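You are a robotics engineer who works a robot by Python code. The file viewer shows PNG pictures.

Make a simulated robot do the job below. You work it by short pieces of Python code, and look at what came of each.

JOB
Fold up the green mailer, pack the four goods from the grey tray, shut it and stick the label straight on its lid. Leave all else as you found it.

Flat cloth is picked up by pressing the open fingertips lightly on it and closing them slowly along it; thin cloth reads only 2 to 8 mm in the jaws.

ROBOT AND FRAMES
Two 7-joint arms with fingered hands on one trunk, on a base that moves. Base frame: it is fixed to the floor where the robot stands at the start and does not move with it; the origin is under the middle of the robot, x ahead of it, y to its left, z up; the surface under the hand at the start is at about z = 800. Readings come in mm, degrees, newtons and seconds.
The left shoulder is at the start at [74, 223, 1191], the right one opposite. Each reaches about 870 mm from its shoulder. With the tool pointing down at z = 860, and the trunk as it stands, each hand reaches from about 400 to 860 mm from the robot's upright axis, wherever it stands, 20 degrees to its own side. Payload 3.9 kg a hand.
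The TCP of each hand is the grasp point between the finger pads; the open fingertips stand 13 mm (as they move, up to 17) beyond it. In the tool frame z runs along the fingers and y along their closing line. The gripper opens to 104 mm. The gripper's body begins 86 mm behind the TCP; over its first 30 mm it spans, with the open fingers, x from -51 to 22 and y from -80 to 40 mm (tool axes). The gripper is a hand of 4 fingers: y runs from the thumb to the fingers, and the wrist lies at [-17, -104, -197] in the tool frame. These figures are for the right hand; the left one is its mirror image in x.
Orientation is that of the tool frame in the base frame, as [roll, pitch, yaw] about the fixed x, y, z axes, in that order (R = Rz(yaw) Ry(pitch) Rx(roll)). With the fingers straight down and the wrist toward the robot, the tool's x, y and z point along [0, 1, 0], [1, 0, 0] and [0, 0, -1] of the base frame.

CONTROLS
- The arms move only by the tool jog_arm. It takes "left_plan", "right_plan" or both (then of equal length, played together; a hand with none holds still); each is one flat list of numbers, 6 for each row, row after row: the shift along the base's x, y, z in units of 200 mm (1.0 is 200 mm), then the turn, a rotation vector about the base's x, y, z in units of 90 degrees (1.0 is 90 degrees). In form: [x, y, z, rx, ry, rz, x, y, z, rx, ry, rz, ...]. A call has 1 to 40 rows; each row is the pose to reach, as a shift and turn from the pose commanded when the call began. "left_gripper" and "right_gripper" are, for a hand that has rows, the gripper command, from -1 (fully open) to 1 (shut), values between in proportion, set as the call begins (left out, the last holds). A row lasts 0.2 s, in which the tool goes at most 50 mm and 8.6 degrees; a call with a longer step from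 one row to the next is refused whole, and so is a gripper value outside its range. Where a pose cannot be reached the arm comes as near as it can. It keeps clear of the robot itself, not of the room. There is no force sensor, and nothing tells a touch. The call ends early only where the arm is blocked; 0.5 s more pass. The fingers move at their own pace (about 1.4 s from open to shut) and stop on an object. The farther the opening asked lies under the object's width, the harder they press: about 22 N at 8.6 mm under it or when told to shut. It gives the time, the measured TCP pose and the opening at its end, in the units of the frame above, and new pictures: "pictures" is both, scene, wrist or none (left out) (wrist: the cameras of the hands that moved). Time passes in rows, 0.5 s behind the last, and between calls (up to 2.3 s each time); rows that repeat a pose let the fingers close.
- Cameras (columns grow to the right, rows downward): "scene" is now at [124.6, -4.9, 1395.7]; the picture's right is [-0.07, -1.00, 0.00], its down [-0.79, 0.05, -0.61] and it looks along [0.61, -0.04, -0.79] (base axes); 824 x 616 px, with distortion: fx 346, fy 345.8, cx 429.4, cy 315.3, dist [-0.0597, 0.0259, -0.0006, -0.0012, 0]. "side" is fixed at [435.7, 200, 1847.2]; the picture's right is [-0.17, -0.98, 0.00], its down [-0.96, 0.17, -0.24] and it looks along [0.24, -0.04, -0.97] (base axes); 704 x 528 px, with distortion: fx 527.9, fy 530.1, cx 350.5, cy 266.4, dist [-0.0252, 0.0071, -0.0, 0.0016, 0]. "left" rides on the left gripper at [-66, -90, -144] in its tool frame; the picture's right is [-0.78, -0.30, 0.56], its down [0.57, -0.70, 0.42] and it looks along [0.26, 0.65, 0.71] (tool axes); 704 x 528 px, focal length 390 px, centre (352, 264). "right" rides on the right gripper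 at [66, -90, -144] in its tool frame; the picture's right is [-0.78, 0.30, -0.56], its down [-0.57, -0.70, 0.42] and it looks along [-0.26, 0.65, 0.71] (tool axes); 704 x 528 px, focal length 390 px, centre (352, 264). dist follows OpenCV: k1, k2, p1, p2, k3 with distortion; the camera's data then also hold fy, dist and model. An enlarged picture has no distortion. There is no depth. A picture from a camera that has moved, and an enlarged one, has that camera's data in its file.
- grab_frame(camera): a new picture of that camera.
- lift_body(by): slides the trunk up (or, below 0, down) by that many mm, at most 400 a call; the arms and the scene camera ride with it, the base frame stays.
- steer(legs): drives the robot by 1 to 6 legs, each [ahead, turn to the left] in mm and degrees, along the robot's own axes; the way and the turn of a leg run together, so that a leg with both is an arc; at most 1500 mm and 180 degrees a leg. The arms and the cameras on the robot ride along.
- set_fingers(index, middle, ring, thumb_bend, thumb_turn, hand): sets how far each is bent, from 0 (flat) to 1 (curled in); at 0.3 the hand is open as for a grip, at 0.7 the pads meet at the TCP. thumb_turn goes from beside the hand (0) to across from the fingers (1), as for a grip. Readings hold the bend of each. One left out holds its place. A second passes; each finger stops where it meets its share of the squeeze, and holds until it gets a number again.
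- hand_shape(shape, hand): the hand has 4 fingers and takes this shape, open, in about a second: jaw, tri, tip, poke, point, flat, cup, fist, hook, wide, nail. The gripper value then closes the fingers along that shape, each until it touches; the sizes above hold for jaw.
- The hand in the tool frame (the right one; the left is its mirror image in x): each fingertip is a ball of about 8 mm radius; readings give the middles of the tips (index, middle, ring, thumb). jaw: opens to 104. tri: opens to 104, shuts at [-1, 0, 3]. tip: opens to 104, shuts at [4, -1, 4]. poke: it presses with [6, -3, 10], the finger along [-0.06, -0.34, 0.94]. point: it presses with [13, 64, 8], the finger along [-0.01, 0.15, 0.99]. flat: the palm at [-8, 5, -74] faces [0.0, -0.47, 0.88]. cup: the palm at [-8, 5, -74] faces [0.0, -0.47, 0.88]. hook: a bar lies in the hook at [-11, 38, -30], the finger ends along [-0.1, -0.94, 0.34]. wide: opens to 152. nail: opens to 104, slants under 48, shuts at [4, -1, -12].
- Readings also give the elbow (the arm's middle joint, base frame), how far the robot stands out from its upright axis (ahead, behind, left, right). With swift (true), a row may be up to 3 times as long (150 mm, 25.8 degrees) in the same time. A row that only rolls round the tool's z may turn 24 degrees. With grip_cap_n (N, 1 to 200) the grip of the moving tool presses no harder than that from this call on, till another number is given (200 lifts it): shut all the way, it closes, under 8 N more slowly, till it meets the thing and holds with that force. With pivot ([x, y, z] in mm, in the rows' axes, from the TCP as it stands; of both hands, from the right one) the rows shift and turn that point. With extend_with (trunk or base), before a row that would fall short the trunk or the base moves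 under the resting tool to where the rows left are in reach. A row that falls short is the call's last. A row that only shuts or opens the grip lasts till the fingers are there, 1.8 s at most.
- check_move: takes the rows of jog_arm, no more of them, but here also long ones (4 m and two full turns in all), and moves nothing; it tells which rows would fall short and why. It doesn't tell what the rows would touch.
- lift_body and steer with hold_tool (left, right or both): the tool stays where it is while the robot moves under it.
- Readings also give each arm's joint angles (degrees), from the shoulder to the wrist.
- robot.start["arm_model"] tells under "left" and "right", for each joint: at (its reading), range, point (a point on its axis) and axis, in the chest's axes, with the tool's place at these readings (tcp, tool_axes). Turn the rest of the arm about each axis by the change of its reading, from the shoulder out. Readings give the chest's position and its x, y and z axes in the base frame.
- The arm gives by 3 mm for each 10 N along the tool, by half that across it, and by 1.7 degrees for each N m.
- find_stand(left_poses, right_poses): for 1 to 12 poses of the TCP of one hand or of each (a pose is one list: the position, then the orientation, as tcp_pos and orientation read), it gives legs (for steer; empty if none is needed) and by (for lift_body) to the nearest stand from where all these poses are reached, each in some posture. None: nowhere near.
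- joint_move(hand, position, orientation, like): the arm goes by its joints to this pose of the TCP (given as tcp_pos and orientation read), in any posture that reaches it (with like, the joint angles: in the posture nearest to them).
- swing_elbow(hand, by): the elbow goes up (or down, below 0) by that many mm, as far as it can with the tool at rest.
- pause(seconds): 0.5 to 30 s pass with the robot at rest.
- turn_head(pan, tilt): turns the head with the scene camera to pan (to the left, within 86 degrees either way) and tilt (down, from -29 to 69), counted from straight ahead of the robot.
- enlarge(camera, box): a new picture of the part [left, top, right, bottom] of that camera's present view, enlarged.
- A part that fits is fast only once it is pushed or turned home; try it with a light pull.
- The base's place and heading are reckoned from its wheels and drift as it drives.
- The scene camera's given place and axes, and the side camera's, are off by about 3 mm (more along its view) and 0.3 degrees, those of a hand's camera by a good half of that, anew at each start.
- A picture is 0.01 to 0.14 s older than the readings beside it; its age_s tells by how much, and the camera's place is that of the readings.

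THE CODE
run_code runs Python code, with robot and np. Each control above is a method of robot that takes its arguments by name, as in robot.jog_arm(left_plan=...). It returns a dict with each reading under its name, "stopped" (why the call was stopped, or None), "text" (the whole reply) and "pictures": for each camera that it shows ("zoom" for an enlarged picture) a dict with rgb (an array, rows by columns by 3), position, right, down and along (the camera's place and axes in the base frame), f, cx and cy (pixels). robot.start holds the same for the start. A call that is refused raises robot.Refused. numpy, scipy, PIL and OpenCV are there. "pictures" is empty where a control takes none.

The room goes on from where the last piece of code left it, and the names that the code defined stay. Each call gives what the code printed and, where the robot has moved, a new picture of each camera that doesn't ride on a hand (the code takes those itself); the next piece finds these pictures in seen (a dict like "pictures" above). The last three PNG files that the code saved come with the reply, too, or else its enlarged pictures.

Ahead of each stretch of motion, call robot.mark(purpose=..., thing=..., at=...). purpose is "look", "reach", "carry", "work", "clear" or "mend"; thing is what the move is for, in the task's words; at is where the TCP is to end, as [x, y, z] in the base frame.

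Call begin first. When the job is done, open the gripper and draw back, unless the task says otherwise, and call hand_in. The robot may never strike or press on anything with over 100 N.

Request:
begin()

```text
The code runs in /workdir/runs/start0.
clock: 0.0
left_tcp_pos: [451.4, 225.7, 1018.9]
left_orientation: [-180.0, 0.0, 90.0]
left_grip_width: 103.7
left_shape: jaw
left_bend: [0.3, 0.3, 0.3, 0.3, 0.98]
left_fingertips: [[-12.3, 59.2, 2.9], [11.2, 59.7, 3.9], [34.5, 60.3, -0.2], [-0.3, -60.4, 0.8]]
left_joint angles: [11.8, 18.5, -7.4, 143.8, 12.7, -115.2, 23.3]
left_elbow: [161.1, 306.7, 927.4]
right_tcp_pos: [517.6, -278.7, 920.2]
right_orientation: [-179.9, -0.1, 90.0]
right_grip_width: 103.5
right_shape: jaw
right_bend: [0.3, 0.3, 0.3, 0.3, 0.98]
right_fingertips: [[11.8, 59.2, 3.7], [-10.8, 59.7, 3.3], [-35.0, 58.8, -0.4], [-0.2, -60.1, 1.3]]
right_joint angles: [4.0, 28.1, -5.8, 127.2, 19.1, -89.2, 21.8]
right_elbow: [120.8, -354.4, 938.3]
trunk travel left (down, up): [-644.0, 296.0]
robot x, y, heading: [1.5, -2.5, 0.1]
stands out: [596.0, 235.0, 372.0, 427.0]
chest position: [-0.7, 2.5, 1191.2]
chest axes: [[1.0, 0.0, -0.0001], [0.0, 1.0, 0.0], [0.0001, 0.0, 1.0]]
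head pan, tilt: [-3.7, 52.6]
at 0 s; pictures: scene, side
```

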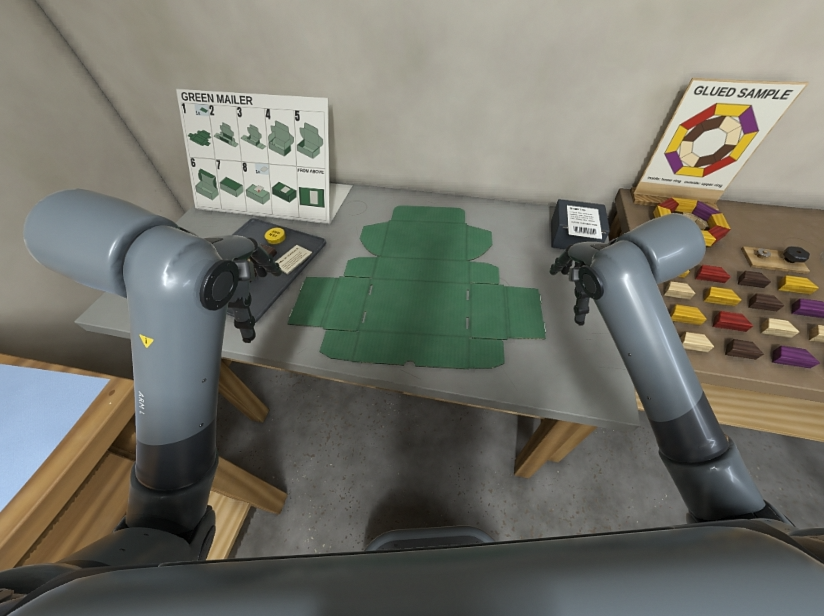

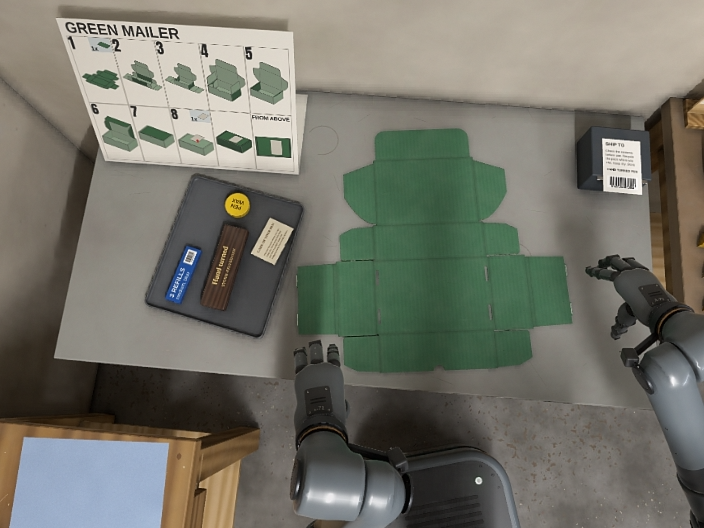

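```python
from PIL import Image
import cv2, os, json
def sv(p,name):
    Image.fromarray(p['rgb'] if isinstance(p,dict) else p).save(name)
print(robot.start.keys())
for k,v in robot.start.items():
    if k not in('pictures','text'): print(k,v)
for c,p in robot.start['pictures'].items():
    print(c,{k:v for k,v in p.items() if k!='rgb'})
r=robot.enlarge(camera='side',box=[50,10,310,185]); sv(r['pictures']['zoom'],'a.png')
r=robot.enlarge(camera='scene',box=[170,80,350,230]); sv(r['pictures']['zoom'],'b.png')
r=robot.enlarge(camera='side',box=[280,110,600,390]); sv(r['pictures']['zoom'],'c.png')
print({k:v for k,v in r['pictures']['zoom'].items() if k!='rgb'}, r['pictures']['zoom']['rgb'].shape)
```

```text
dict_keys(['stopped', 'text', 'clock', 'left_tcp_pos', 'left_orientation', 'left_grip_width', 'left_shape', 'left_bend', 'left_fingertips', 'left_joint angles', 'left_elbow', 'right_tcp_pos', 'right_orientation', 'right_grip_width', 'right_shape', 'right_bend', 'right_fingertips', 'right_joint angles', 'right_elbow', 'trunk travel left (down, up)', 'robot x, y, heading', 'stands out', 'chest position', 'chest axes', 'head pan, tilt', 'pictures', 'arm_model'])
stopped None
clock 0.0
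left_tcp_pos [451.4, 225.7, 1018.9]
left_orientation [-180.0, 0.0, 90.0]
left_grip_width 103.7
left_shape jaw
left_bend [0.3, 0.3, 0.3, 0.3, 0.98]
left_fingertips [[-12.3, 59.2, 2.9], [11.2, 59.7, 3.9], [34.5, 60.3, -0.2], [-0.3, -60.4, 0.8]]
left_joint angles [11.8, 18.5, -7.4, 143.8, 12.7, -115.2, 23.3]
left_elbow [161.1, 306.7, 927.4]
right_tcp_pos [517.6, -278.7, 920.2]
right_orientation [-179.9, -0.1, 90.0]
right_grip_width 103.5
right_shape jaw
right_bend [0.3, 0.3, 0.3, 0.3, 0.98]
right_fingertips [[11.8, 59.2, 3.7], [-10.8, 59.7, 3.3], [-35.0, 58.8, -0.4], [-0.2, -60.1, 1.3]]
right_joint angles [4.0, 28.1, -5.8, 127.2, 19.1, -89.2, 21.8]
right_elbow [120.8, -354.4, 938.3]
trunk travel left (down, up) [-644.0, 296.0]
robot x, y, heading [1.5, -2.5, 0.1]
stands out [596.0, 235.0, 372.0, 427.0]
chest position [-0.7, 2.5, 1191.2]
chest axes [[1.0, 0.0, -0.0001], [0.0, 1.0, 0.0], [0.0001, 0.0, 1.0]]
head pan, tilt [-3.7, 52.6]
arm_model {'left': {'at': [11.81, 18.49, -7.38, 143.81, 12.66, -115.17, 23.34], 'range': [[-66.0, 170.0], [-23.0, 147.0], [-147.0, 147.0], [2.0, 144.0], [-164.0, 164.0], [-115.0, 115.0], [-172.0, 172.0]], 'point': [[69.8, 153.6, 0.1], [74.1, 222.9, 0.5], [91.8, 249.9, -80.0], [162.2, 307.4, -263.3], [233.7, 269.4, -184.4], [347.8, 243.0, 24.9], [380.8, 242.9, -19.1]], 'axis': [[0.0, -0.9553, -0.2955], [0.9788, -0.0605, 0.1957], [-0.2047, -0.3108, 0.9282], [-0.121, -0.9329, -0.3391], [-0.4082, 0.3582, -0.8397], [-0.3164, -0.9183, -0.2379], [-0.6014, 0.0002, 0.7989]], 'slides': [False, False, False, False, False, False, False], 'tcp': [452.1, 226.1, -171.7], 'tool_axes': [[-0.0002, 1.0, -0.0004], [1.0, 0.0002, -0.0005], [-0.0005, -0.0004, -1.0]]}, 'right': {'at': [4.04, 28.13, -5.76, 127.21, 19.13, -89.2, 21.78], 'range': [[-66.0, 170.0], [-23.0,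 147.0], [-147.0, 147.0], [2.0, 144.0], [-164.0, 164.0], [-115.0, 115.0], [-172.0, 172.0]], 'point': [[69.8, -153.5, 0.1], [71.3, -223.0, 0.1], [77.3, -263.8, -76.2], [120.9, -355.9, -253.6], [222.2, -324.6, -214.4], [414.2, -295.6, -73.7], [447.3, -295.6, -117.6]], 'axis': [[0.0, -0.9553, 0.2955], [-0.9975, -0.0208, -0.0674], [0.0692, -0.4707, -0.8796], [0.0867, -0.8755, 0.4754], [0.7496, 0.3716, 0.5477], [0.2969, -0.9284, 0.2235], [0.602, 0.0003, -0.7985]], 'slides': [False, False, False, False, False, False, False], 'tcp': [518.7, -278.7, -270.2], 'tool_axes': [[-0.0007, 1.0, -0.0002], [1.0, 0.0007, 0.0002], [0.0002, -0.0002, -1.0]]}}
scene {'position': array([ 124.6,   -4.9, 1395.7]), 'right': array([-0.0652, -0.9979,  0.    ]), 'down': array([-0.7925,  0.0518, -0.6077]), 'along': array([ 0.6064, -0.0396, -0.7942]), 'f': 346.0, 'cx': 429.4, 'cy': 315.3, 'fy': 345.8, 'dist': array([-0.0597,  0.0259, -0.0006, -0.0012,  0.    ]), 'model': 'radial', 'age_s': 0.119}
right {'position': array([ 430.1, -212.7, 1065.1]), 'right': array([ 0.2971, -0.7753,  0.5574]), 'down': array([-0.7009, -0.5736, -0.424 ]), 'along': array([ 0.6484, -0.2647, -0.7138]), 'f': 389.8, 'cx': 352.0, 'cy': 264.0, 'age_s': 0.099}
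left {'position': array([ 362.3,  161.6, 1163.6]), 'right': array([-0.2961, -0.7767, -0.556 ]), 'down': array([-0.7018,  0.5717, -0.4249]), 'along': array([ 0.6479,  0.2643, -0.7144]), 'f': 389.8, 'cx': 352.0, 'cy': 264.0, 'age_s': 0.111}
side {'position': array([ 435.7,  200. , 1847.2]), 'right': array([-0.1724, -0.985 ,  0.    ]), 'down': array([-0.9565,  0.1674, -0.239 ]), 'along': array([ 0.2354, -0.0412, -0.971 ]), 'f': 527.9, 'cx': 350.5, 'cy': 266.4, 'fy': 530.1, 'dist': array([-0.0252,  0.0071, -0.    ,  0.0016,  0.    ]), 'model': 'radial', 'age_s': 0.115}
{'position': array([ 435.7,  200. , 1847.2]), 'right': array([-0.1724, -0.985 ,  0.    ]), 'down': array([-0.9565,  0.1674, -0.239 ]), 'along': array([ 0.2354, -0.0412, -0.971 ]), 'f': 987.9, 'cx': 183.6, 'cy': 293.1, 'age_s': 0.115} (525, 704, 3)
at 0 s; pictures: a.png, b.png, c.png
```

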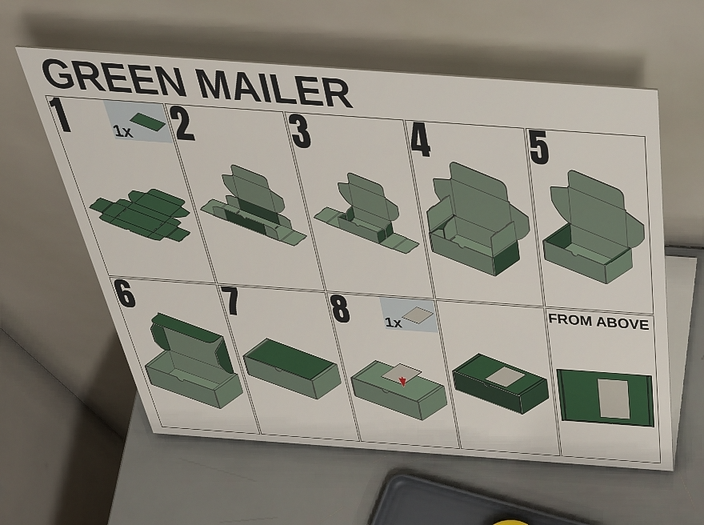

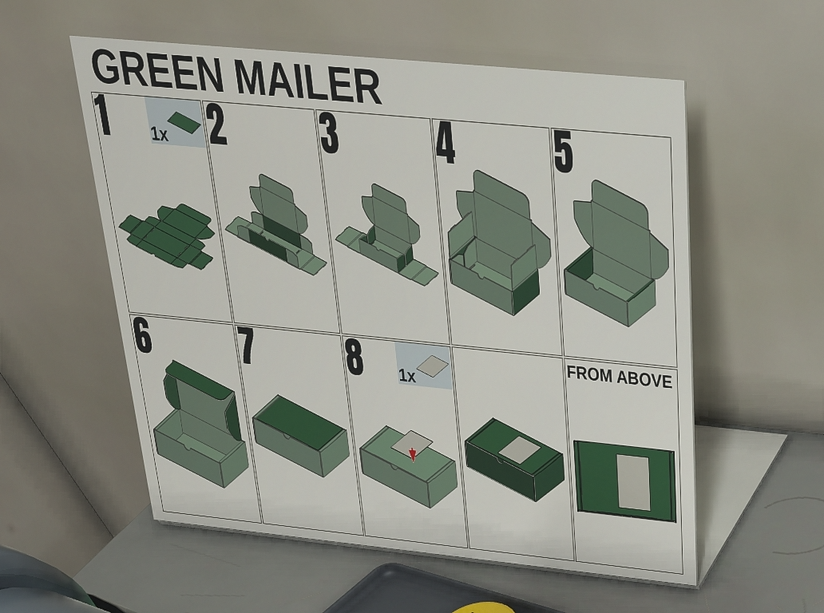

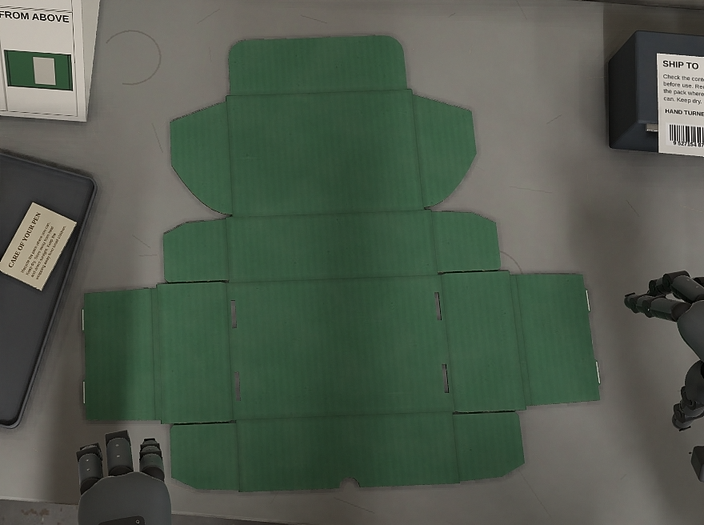

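```python
r=robot.enlarge(camera='scene',box=[205,100,290,165]); sv(r['pictures']['zoom'],'a.png')
r=robot.enlarge(camera='side',box=[130,160,320,350]); sv(r['pictures']['zoom'],'b.png')
r=robot.enlarge(camera='side',box=[560,110,680,210]); sv(r['pictures']['zoom'],'c.png')
```

```text
at 0 s; pictures: a.png, b.png, c.png
```

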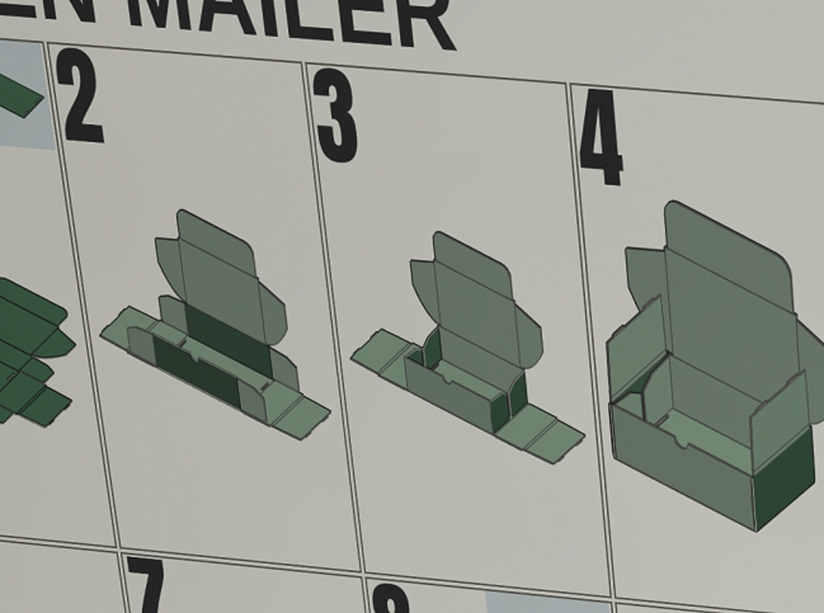

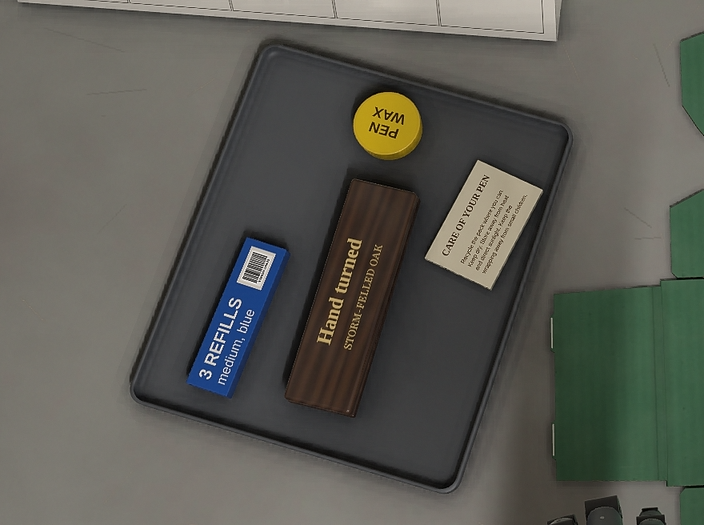

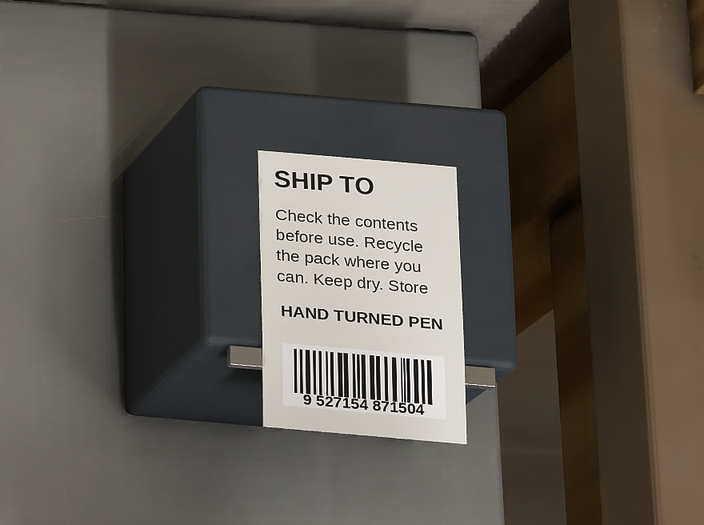

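```python
r=robot.enlarge(camera='side',box=[170,95,300,175]); sv(r['pictures']['zoom'],'a.png')
r=robot.enlarge(camera='scene',box=[535,185,635,260]); sv(r['pictures']['zoom'],'b.png')
r=robot.enlarge(camera='scene',box=[270,190,570,390]); sv(r['pictures']['zoom'],'c.png')
```

```text
at 0 s; pictures: a.png, b.png, c.png
```

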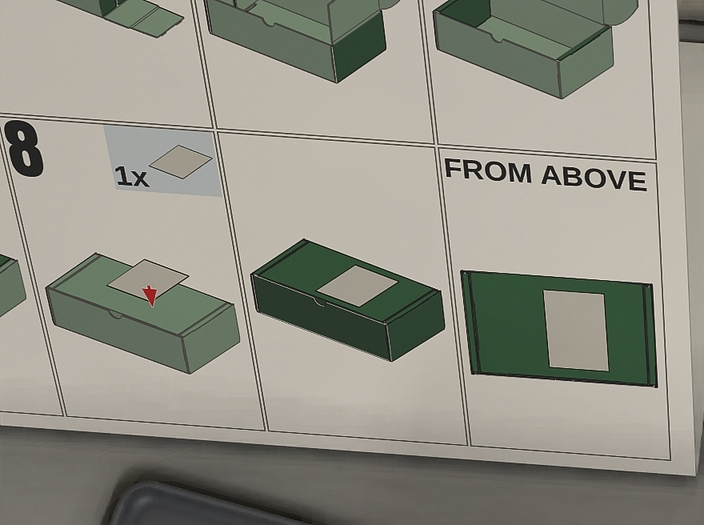

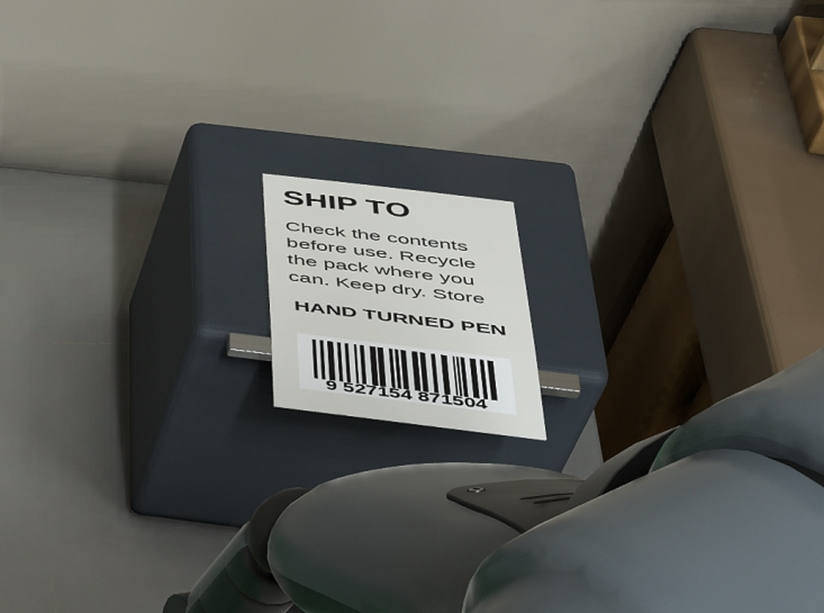

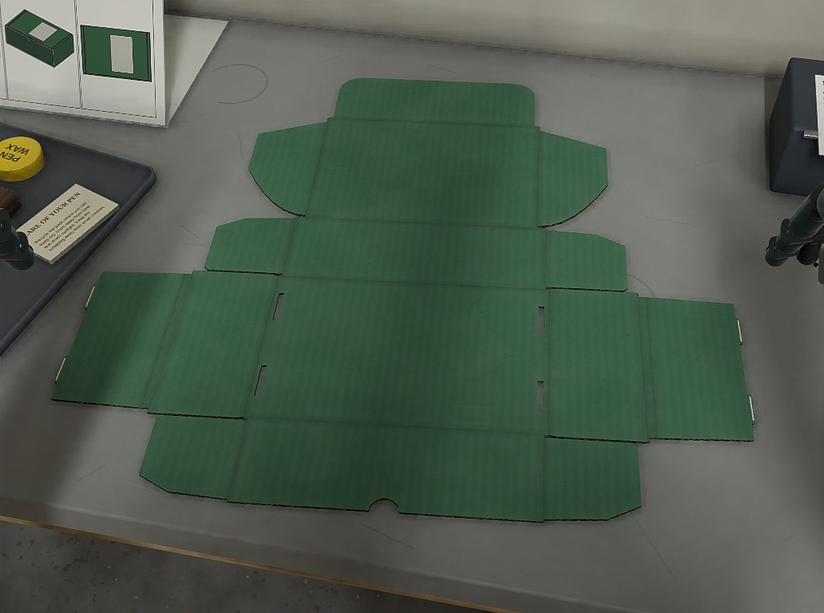

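```python
from scipy.spatial.transform import Rotation as Rot
def K_of(p): return np.array([[p['f'],0,p['cx']],[0,p.get('fy',p['f']),p['cy']],[0,0,1.]])
def Rm(p): return np.array([p['right'],p['down'],p['along']],float)
def ray(p,u,v):
    d=p.get('dist',None)
    if d is not None:
        xy=cv2.undistortPoints(np.array([[[u,v]]],float),K_of(p),np.array(d,float))[0,0]
    else: xy=np.array([(u-p['cx'])/p['f'],(v-p['cy'])/p.get('fy',p['f'])])
    r=Rm(p).T@np.array([xy[0],xy[1],1.]); return np.array(p['position'],float), r/np.linalg.norm(r)
def onz(p,u,v,z):
    o,r=ray(p,u,v); return o+r*(z-o[2])/r[2]
def proj(p,P):
    P=np.atleast_2d(np.array(P,float)); c=(P-np.array(p['position']))@Rm(p).T
    x=c[:,0]/c[:,2]; y=c[:,1]/c[:,2]
    d=p.get('dist',None)
    if d is not None:
        k1,k2,p1,p2,k3=d; r2=x*x+y*y; s=1+k1*r2+k2*r2**2+k3*r2**3
        x,y=x*s+2*p1*x*y+p2*(r2+2*x*x), y*s+p1*(r2+2*y*y)+2*p2*x*y
    return np.stack([p['f']*x+p['cx'],p.get('fy',p['f'])*y+p['cy']],1)
def tri(*obs):
    A=np.zeros((3,3));b=np.zeros(3);rs=[]
    for p,u,v in obs:
        o,r=ray(p,u,v); M=np.eye(3)-np.outer(r,r); A+=M;b+=M@o; rs.append((o,M))
    X=np.linalg.solve(A,b); return X.round(1),[round(float(np.linalg.norm(M@(X-o))),1) for o,M in rs]
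def zoom(cam,box,name=None):
    p=robot.enlarge(camera=cam,box=[int(b) for b in box])['pictures']['zoom']
    if name: sv(p,name)
    return p
zs=zoom('side',[280,110,600,390]); zc=zoom('scene',[270,190,570,390])
pairs={'L tip front':((86,421),(52,400)),'L tip back':((83,294),(102,272)),'R tip back':((585,274),(734,304)),'R tip front':((600,401),(753,441)),
'front L':((238,491),(227,502)),'front R':((461,481),(544,521)),'lid L':((227,95),(328,118)),'lid R':((412,89),(539,127)),'lidwing R':((473,110),(607,148)),'lidwing L':((171,121),(258,133))}
for k,(a,b) in pairs.items(): print(k,tri((zs,*a),(zc,*b)))
```

```text
L tip front (array([573.7, 276. , 798.2]), [6.4, 6.4])
L tip back (array([711. , 257.9, 799. ]), [6.9, 6.9])
R tip back (array([ 634.1, -284.4,  805.4]), [4.6, 4.6])
R tip front (array([ 496.6, -262.5,  806.3]), [4.8, 4.8])
front L (array([473.6, 131.2, 796.8]), [5.5, 5.5])
front R (array([441.7, -98.2, 801.5]), [4.0, 4.0])
lid L (array([914. ,  60.3, 799.7]), [5.9, 5.9])
lid R (array([ 883.1, -150.7,  801.7]), [6.1, 6.1])
lidwing R (array([ 844.8, -212.7,  803.2]), [5.9, 5.9])
lidwing L (array([892.9, 129.6, 801. ]), [5.7, 5.7])
at 0 s; pictures: 011_zoom.png, 012_zoom.png
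```

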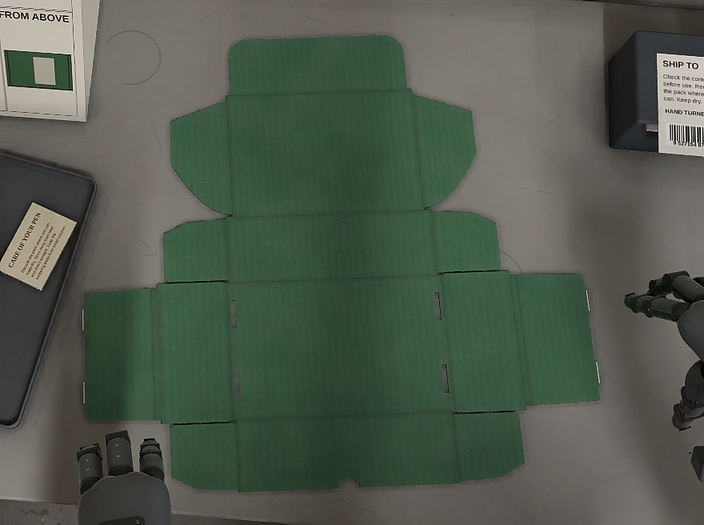

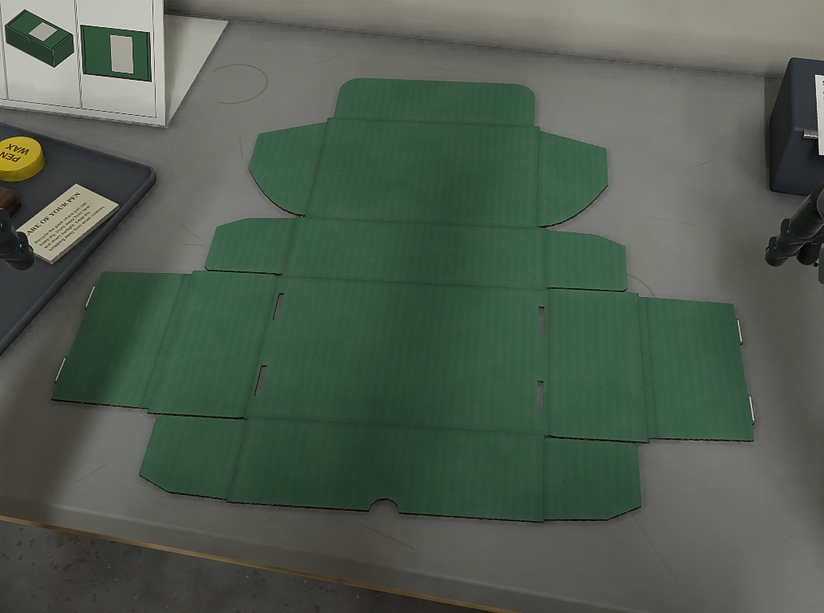

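```python
pl=robot.grab_frame(camera='left')['pictures']['left']; pr=robot.grab_frame(camera='right')['pictures']['right']
sv(pl,'a.png'); sv(pr,'b.png')
print({k:v for k,v in pl.items() if k!='rgb'});print({k:v for k,v in pr.items() if k!='rgb'})
```

```text
{'position': array([ 362.3,  161.6, 1163.6]), 'right': array([-0.2961, -0.7767, -0.556 ]), 'down': array([-0.7018,  0.5717, -0.4249]), 'along': array([ 0.6479,  0.2643, -0.7144]), 'f': 389.8, 'cx': 352.0, 'cy': 264.0, 'age_s': 0.111}
{'position': array([ 430.1, -212.7, 1065.1]), 'right': array([ 0.2971, -0.7753,  0.5574]), 'down': array([-0.7009, -0.5736, -0.424 ]), 'along': array([ 0.6484, -0.2647, -0.7138]), 'f': 389.8, 'cx': 352.0, 'cy': 264.0, 'age_s': 0.099}
at 0 s; pictures: a.png, b.png
```

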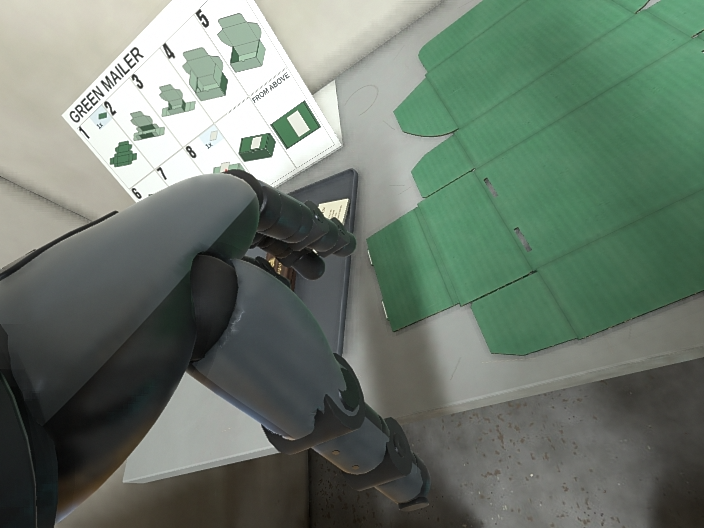

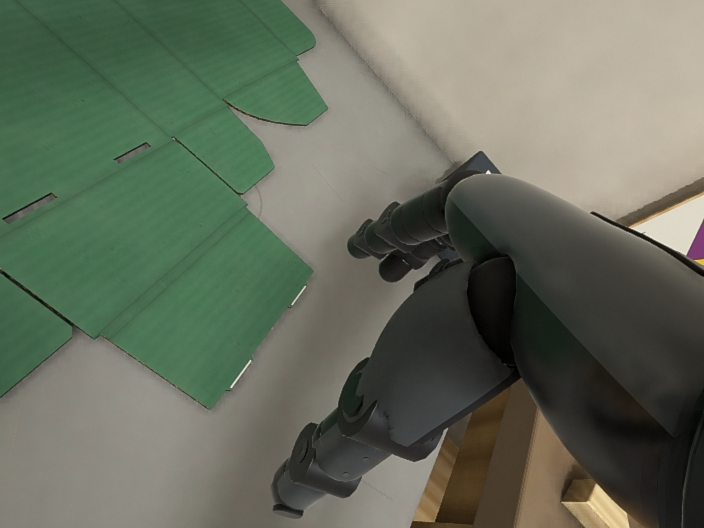

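```python
def ortho(p,x0,x1,y0,y1,z,s=1.5):
    # image: up = +x, right = -y
    H=int((x1-x0)*s);W=int((y1-y0)*s)
    xs=x1-(np.arange(H)+.5)/s; ys=y1-(np.arange(W)+.5)/s
    X,Y=np.meshgrid(xs,ys,indexing='ij'); P=np.stack([X.ravel(),Y.ravel(),np.full(X.size,z)],1)
    uv=proj(p,P).astype(np.float32)
    return cv2.remap(p['rgb'],uv[:,0].reshape(H,W),uv[:,1].reshape(H,W),cv2.INTER_CUBIC)
zl=zoom('left',[340,0,704,380]); zr=zoom('right',[0,0,350,430])
sv(zl,'a.png');sv(zr,'b.png')
ims=[ortho(p,400,1020,-320,320,803,1.0) for p in (zs,zc,zl,zr)]
sv(np.vstack([np.hstack(ims[:2]),np.hstack(ims[2:])]),'c.png')
```

```text
at 0 s; pictures: a.png, b.png, c.png
```

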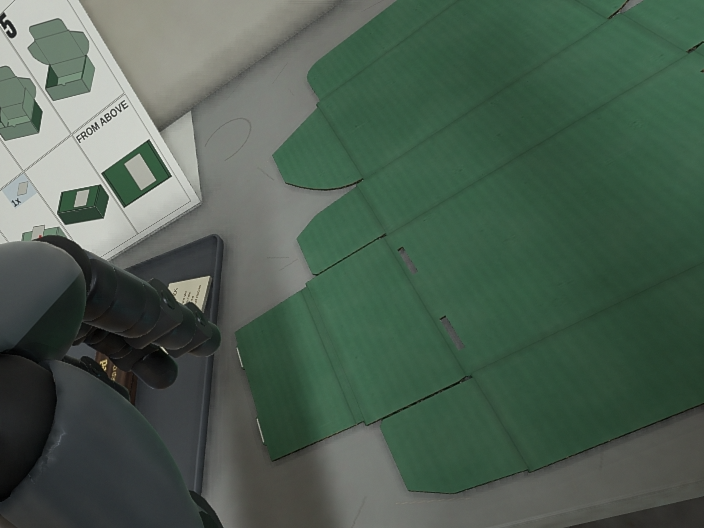

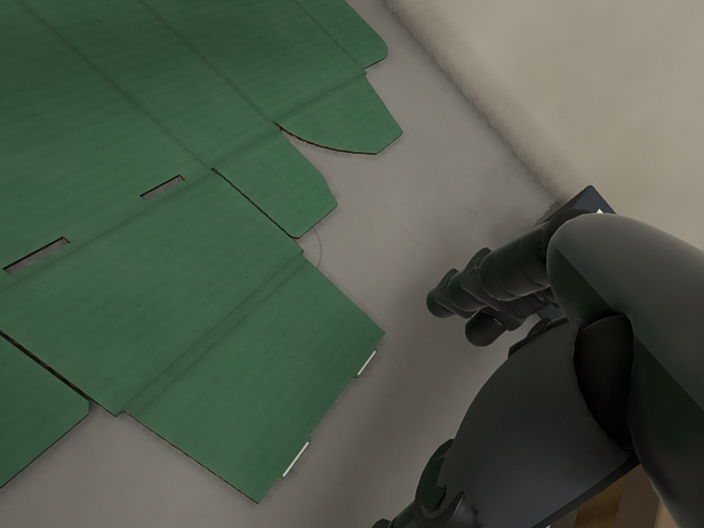

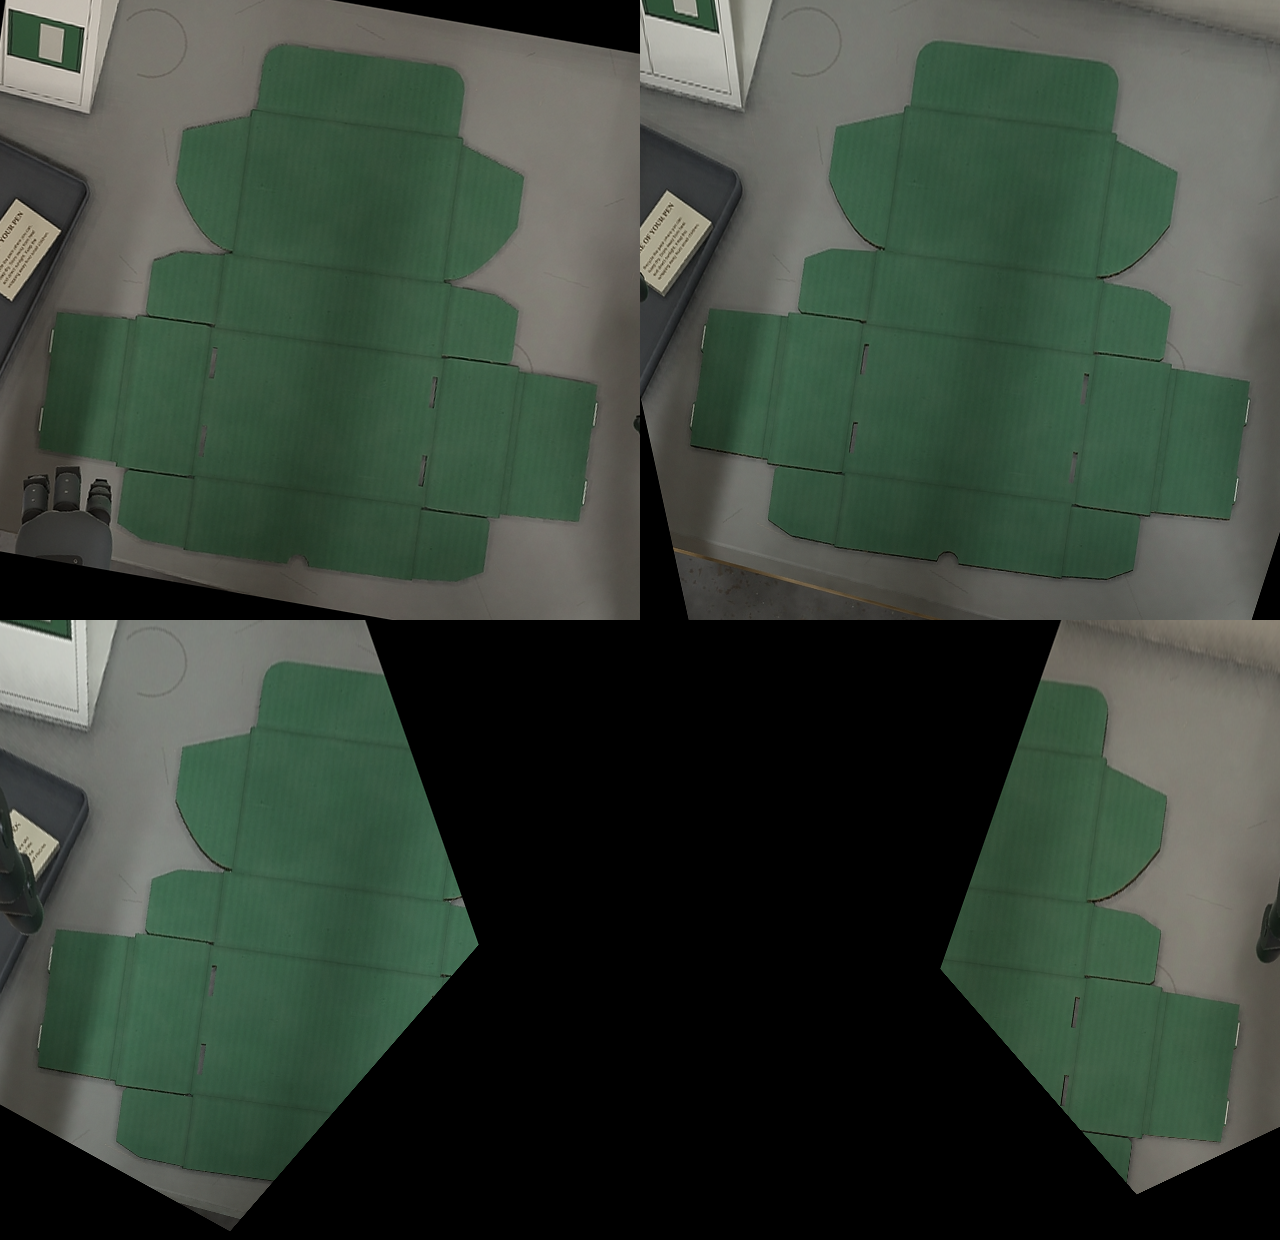

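```python
from scipy.optimize import least_squares
S=3.0
cams={'side':zs,'scene':zc,'left':zl,'right':zr}
O={k:ortho(p,400,1020,-320,320,803,S) for k,p in cams.items()}
def gm(im):
    f=im.astype(np.float32); g=(f[...,1]-0.5*(f[...,0]+f[...,2]))/(f.sum(2)/3+10)
    return cv2.GaussianBlur(np.clip(g,0,0.3),(0,0),2)
G={k:gm(v) for k,v in O.items()}
kp=[(39,449),(56,313),(597,384),(579,520),(184,129),(523,178),(251,112),(462,138),(275,48),(458,72),(119,524),(484,572),(300,558),(213,362),(202,439),(433,392),(423,470),(153,260),(517,309),(230,253),(447,283)]
obs=[]
for i,(u,v) in enumerate(kp):
    U,V=int(u*S),int(v*S);h=54
    T=G['side'][V-h:V+h,U-h:U+h]
    for k in cams:
        w=54
        if U-h-w<0 or V-h-w<0: 
            w=min(U-h,V-h,54)
        I=G[k][V-h-w:V+h+w,U-h-w:U+h+w]
        R_=cv2.matchTemplate(I,T,cv2.TM_CCOEFF_NORMED); _,m,_,l=cv2.minMaxLoc(R_)
        du,dv=l[0]-w,l[1]-w
        blk=(O[k][V+dv-h:V+dv+h,U+du-h:U+du+h].sum(2)==0).mean()
        if m>0.85 and blk<0.02:
            P=[1020-(V+dv)/S,320-(U+du)/S,803]
            obs.append((i,k,proj(cams[k],P)[0])); 
print(len(obs),[(k,sum(o[1]==k for o in obs)) for k in cams])
def corr(p,c):
    q=dict(p); Rc=Rot.from_rotvec(np.radians(c[3:])).as_matrix()
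    q['position']=np.array(p['position'])+c[:3]
    for a in('right','down','along'): q[a]=Rc@np.array(p[a])
    return q
names=list(cams)
def res(x):
    C={k:corr(cams[k],x[6*j:6*j+6]) for j,k in enumerate(names)}
    z=x[24];P=x[25:].reshape(-1,2);r=[]
    for i,k,uv in obs: r+=list((proj(C[k],[*P[i],z])[0]-uv)/0.7)
    for j,k in enumerate(names):
        s=(3,0.3) if k in('side','scene') else (1.8,0.18)
        r+=list(x[6*j:6*j+3]/s[0])+list(x[6*j+3:6*j+6]/s[1])
    return np.array(r)
x0=np.r_[np.zeros(24),803,np.array([[1020-v,320-u] for u,v in kp]).ravel()]
so=least_squares(res,x0,loss='soft_l1'); x=so.x
for j,k in enumerate(names): print(k,x[6*j:6*j+6].round(2))
print('z',x[24],'rms',np.sqrt((res(x)[:-24]**2).mean())*.7)
CAL={k:x[6*j:6*j+6].copy() for j,k in enumerate(names)}
```

```text
60 [('side', 21), ('scene', 21), ('left', 11), ('right', 7)]
side [-0.54 -0.29  0.07 -0.03 -0.12 -0.09]
scene [-1.6   2.55 -1.49  0.39  0.04  0.3 ]
left [ 0.22 -0.57  1.12 -0.3   0.29 -0.02]
right [ 0.5  -0.05 -0.52  0.01  0.08 -0.01]
z 800.0626748355623 rms 0.49373707368220326
at 0 s; pictures: none, as the robot has not moved
```

```python
def Z(cam,box,name=None):
    p=zoom(cam,box,name)
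    return corr(p,CAL[cam]) if cam in('side','scene') else p
def F(cam):
    p=robot.grab_frame(camera=cam)['pictures'][cam]
    return corr(p,CAL[cam]) if cam in('side','scene') else p
def orthoF(p,c,ang,a0,a1,b0,b1,z,s=2,grid=20):
    H=int((a1-a0)*s);W=int((b1-b0)*s)
    A,B=np.meshgrid(a1-(np.arange(H)+.5)/s,b1-(np.arange(W)+.5)/s,indexing='ij')
    ca,sa=np.cos(np.radians(ang)),np.sin(np.radians(ang))
    P=np.stack([c[0]+ca*A.ravel()-sa*B.ravel(),c[1]+sa*A.ravel()+ca*B.ravel(),np.full(A.size,z)],1)
    uv=proj(p,P).astype(np.float32)
    im=cv2.remap(p['rgb'],uv[:,0].reshape(H,W),uv[:,1].reshape(H,W),cv2.INTER_CUBIC)
    if grid:
        for a in range(int(np.ceil(a0/grid))*grid,int(a1),grid):
            v=int((a1-a)*s); cv2.line(im,(0,v),(10,v),(255,255,0),1); cv2.putText(im,str(a),(12,v+4),0,0.4,(255,255,0),1)
        for b in range(int(np.ceil(b0/grid))*grid,int(b1),grid):
            u=int((b1-b)*s); cv2.line(im,(u,0),(u,10),(255,255,0),1); cv2.putText(im,str(b),(u-12,22),0,0.35,(255,255,0),1)
        for a in range(int(np.ceil(a0/grid))*grid,int(a1),grid):
            for b in range(int(np.ceil(b0/grid))*grid,int(b1),grid):
                cv2.circle(im,(int((b1-b)*s),int((a1-a)*s)),1,(255,255,0),-1)
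    return im
Pk=x[25:].reshape(-1,2)
sl=Pk[13:17]; print(sl, sl.mean(0))
tips=Pk[:4]; print(tips.mean(0), np.degrees(np.arctan2(*( (tips[0]+tips[1]-tips[2]-tips[3])[::-1])))-90)
c0=tips.mean(0); ang0=np.degrees(np.arctan2(*( (tips[0]+tips[1]-tips[2]-tips[3])[::-1])))-90
p=corr(zc,CAL['scene'])
im=orthoF(p,c0,ang0,-200,400,-300,300,801,2.2)
im=np.clip((im.astype(float)-20)*1.7,0,255).astype(np.uint8)
sv(im,'a.png')
```

```text
[[ 660.1046214   105.23639806]
 [ 582.78886827  116.40711873]
 [ 629.5927421  -114.99112782]
 [ 551.52398442 -104.96695075]] [6.06002554e+02 4.21359555e-01]
[6.05463638e+02 3.16583531e-01] -7.555988663259498
at 0 s; pictures: a.png
```

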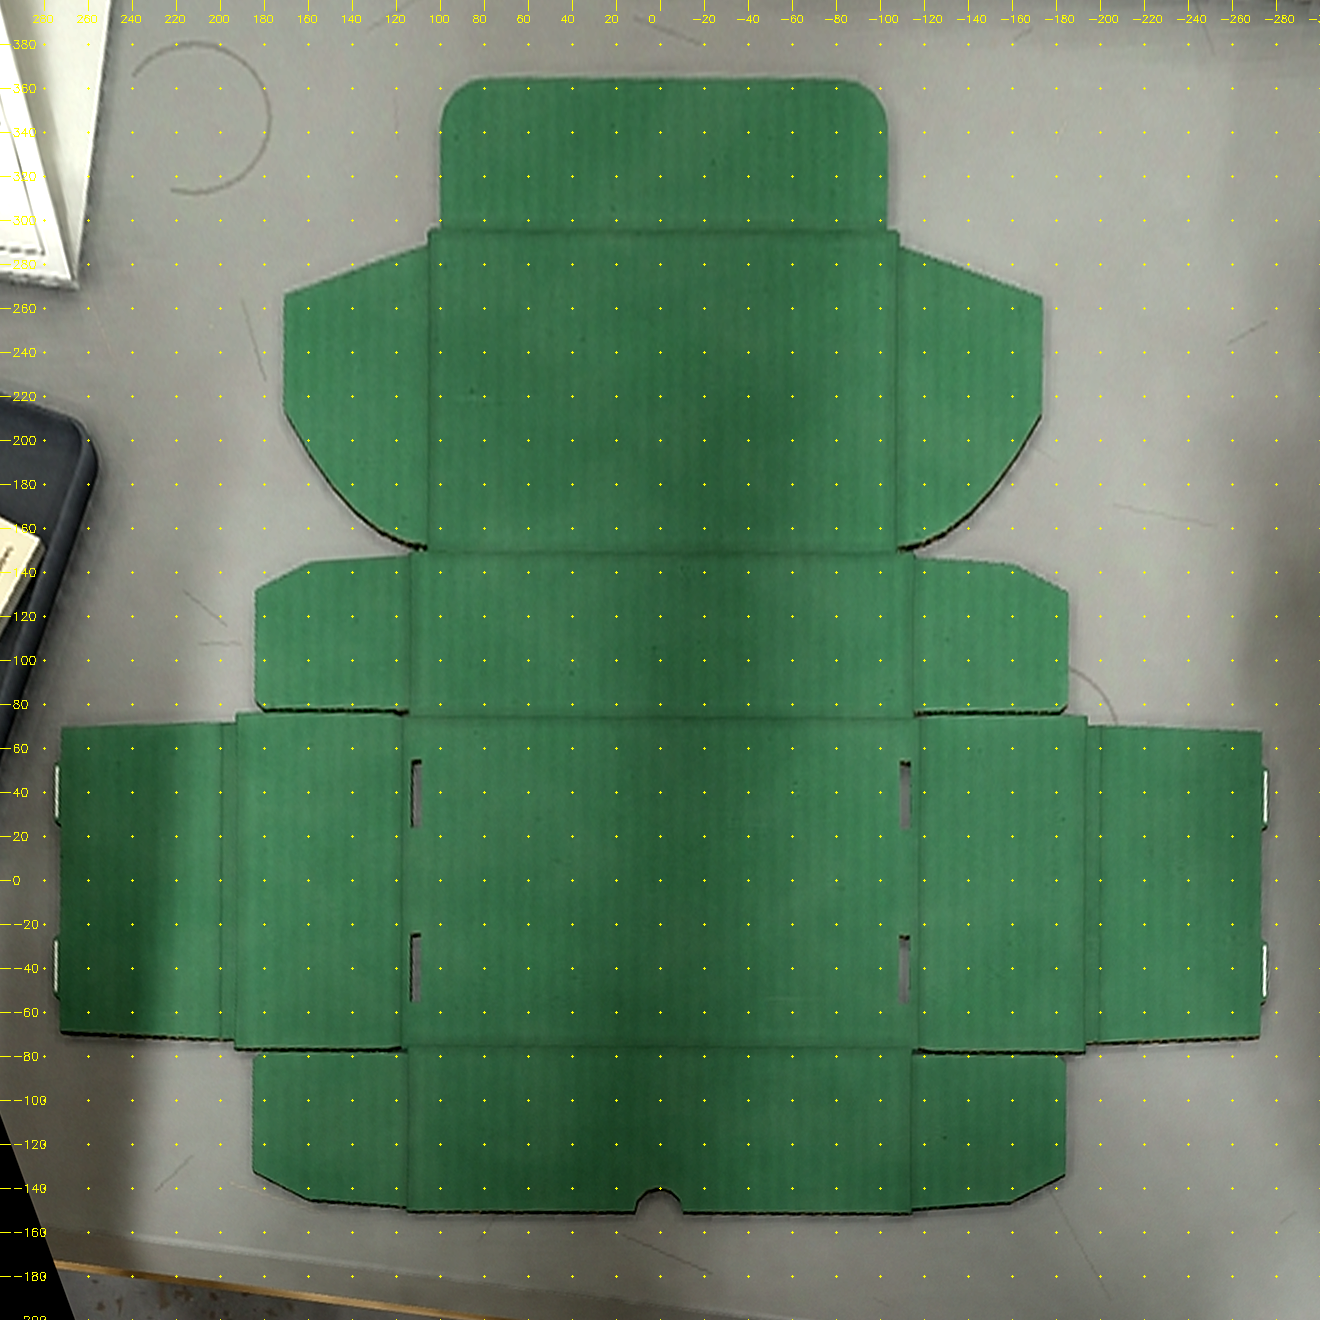

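```python
Z('right',[250,400,420,528],'a.png'); Z('right',[190,260,350,420],'b.png'); Z('side',[570,230,704,400],'c.png')
```

```text
at 0 s; pictures: a.png, b.png, c.png
```

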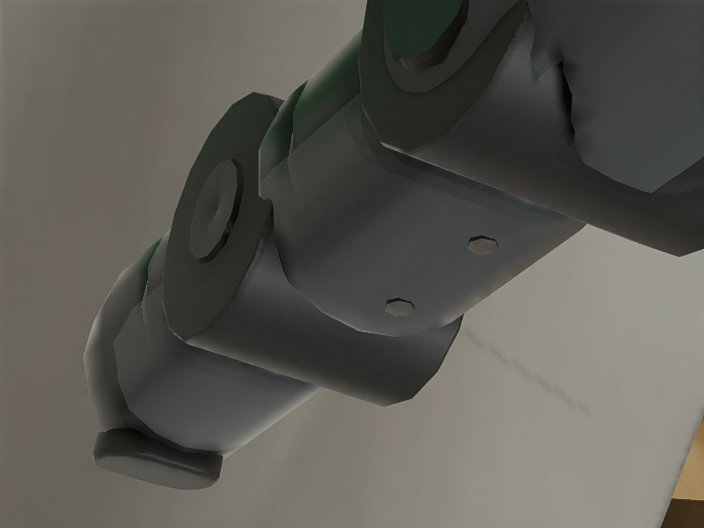

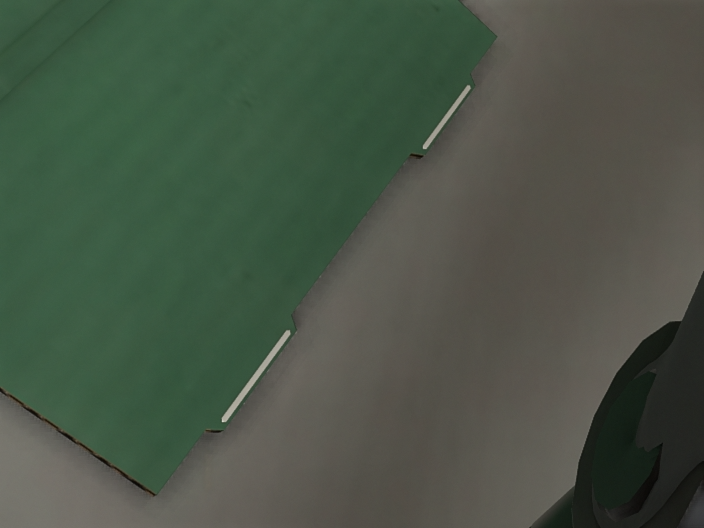

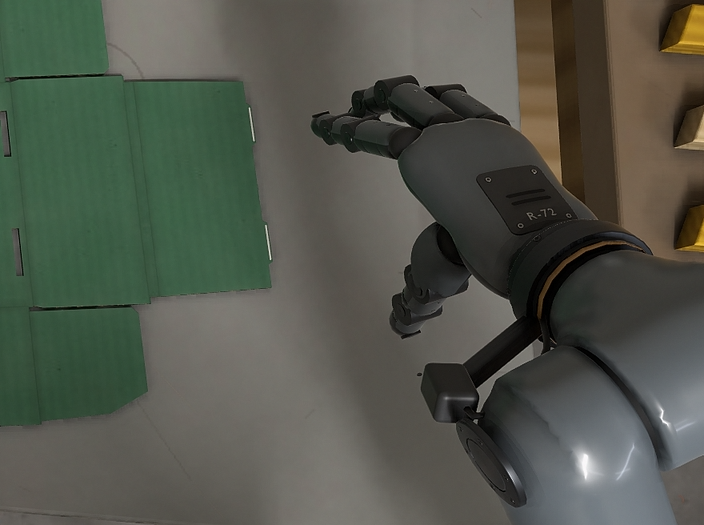

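```python
Z('right',[330,190,470,300],'a.png'); Z('scene',[530,225,650,335],'b.png'); Z('scene',[190,220,320,350],'c.png')
```

```text
at 0 s; pictures: a.png, b.png, c.png
```

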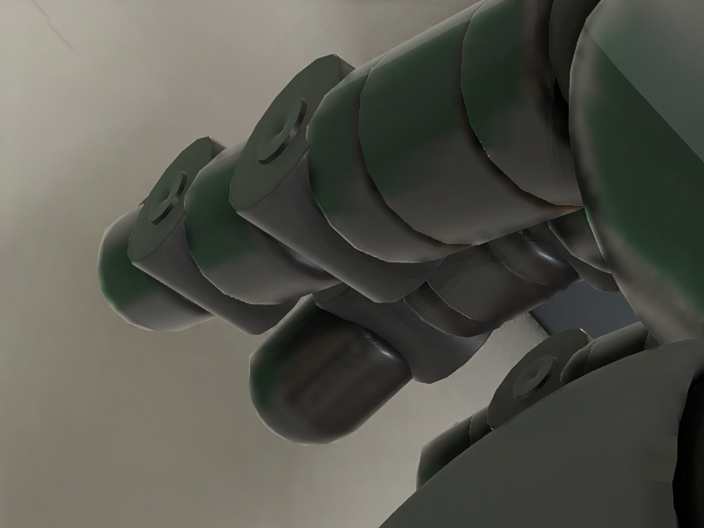

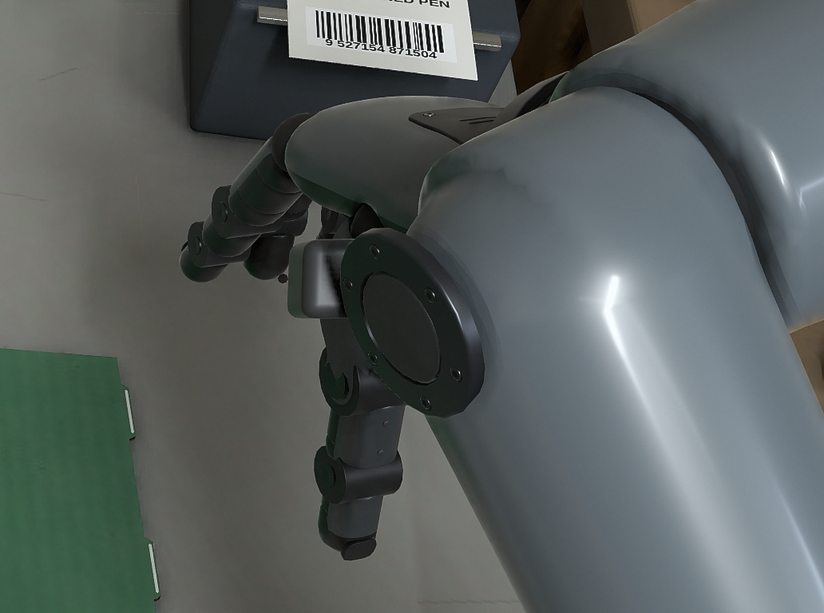

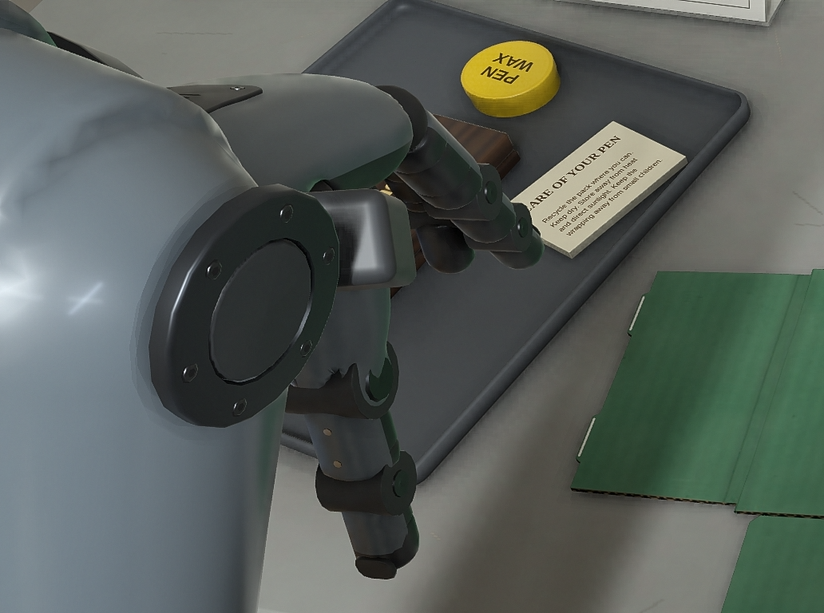

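```python
def RofO(o): return Rot.from_euler('xyz',o,degrees=True).as_matrix()
def OofR(R): return Rot.from_matrix(R).as_euler('xyz',degrees=True)
st=robot.start
def totool(st,h,P): return (np.array(P)-np.array(st[h+'_tcp_pos']))@RofO(st[h+'_orientation'])
ra=Z('right',[330,190,470,300]); sb=Z('scene',[530,225,650,335]); rb=Z('right',[250,400,420,528]); sc=Z('side',[570,230,704,400])
for n,o in {'iPIP':[(ra,281,128),(sb,222,203)],'iDIP':[(ra,167,197),(sb,196,243)],'itip':[(ra,160,268),(sb,199,262)],
 'tMCP':[(rb,425,15),(sb,338,385)],'tIP':[(rb,215,208),(sb,326,475)],'tnail':[(rb,157,468),(sb,359,549),(sc,411,336)]}.items():
    X,e=tri(*o); print(n,totool(st,'right',X).round(1),e)
# arm model
AM=st['arm_model']
def fk(h,q,chest=None):
    m=AM[h]; R=np.eye(3); t=np.zeros(3); pts=[]
    for i in range(7):
        p=np.array(m['point'][i]); ax=np.array(m['axis'][i]); ax=ax/np.linalg.norm(ax)
        pts.append(R@p+t)
        Ri=Rot.from_rotvec(ax*np.radians(q[i]-m['at'][i])).as_matrix()
        t=t+R@(p-Ri@p); R=R@Ri
    c=np.array(st['chest position']) if chest is None else np.array(chest)
    return R@np.array(m['tcp'])+t+c, R@np.array(m['tool_axes']).T, np.array(pts)+c
for h in('left','right'):
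    p,R,pts=fk(h,st[h+'_joint angles']); print(p.round(1),OofR(R).round(1)); print(((pts-p)@R).round(0))
def ik(h,P,R,q0,chest=None):
    rg=np.array(AM[h]['range'])
    q0=np.clip(q0,rg[:,0]+.1,rg[:,1]-.1)
    def f(q):
        p,Rq,_=fk(h,q,chest)
        return np.r_[p-P,Rot.from_matrix(Rq@R.T).as_rotvec()*200,(q-q0)*0.01]
    s=least_squares(f,q0,bounds=(rg[:,0],rg[:,1]),max_nfev=60)
    return s.x,np.linalg.norm(s.fun[:3]),np.degrees(np.linalg.norm(s.fun[3:6])/200)
sv(sc,'a.png')
```

```text
iPIP [ 17.6  52.7 -32. ] [0.6, 0.6]
iDIP [ 18.6  56.8 -10.5] [0.3, 0.3]
itip [ 8.6 67.7 10. ] [0.6, 0.6]
tMCP [ 16.1 -44.9 -52. ] [0.5, 0.5]
tIP [ 10.2 -52.  -17.6] [0.6, 0.6]
tnail [ -2.  -66.6   2.2] [0.7, 0.4, 0.3]
[ 451.2  228.5 1019.2] [-179.9   -0.    89.9]
[[ -73. -382. -171.]
 [  -3. -378. -172.]
 [  24. -360.  -91.]
 [  81. -290.   92.]
 [  43. -218.   13.]
 [  17. -104. -197.]
 [  17.  -71. -153.]]
[ 517.8 -276.   920.5] [-180.   -0.   90.]
[[ 125. -449. -270.]
 [  56. -447. -270.]
 [  15. -441. -194.]
 [ -77. -398.  -17.]
 [ -46. -297.  -56.]
 [ -17. -104. -197.]
 [ -17.  -71. -153.]]
at 0 s; pictures: a.png
```

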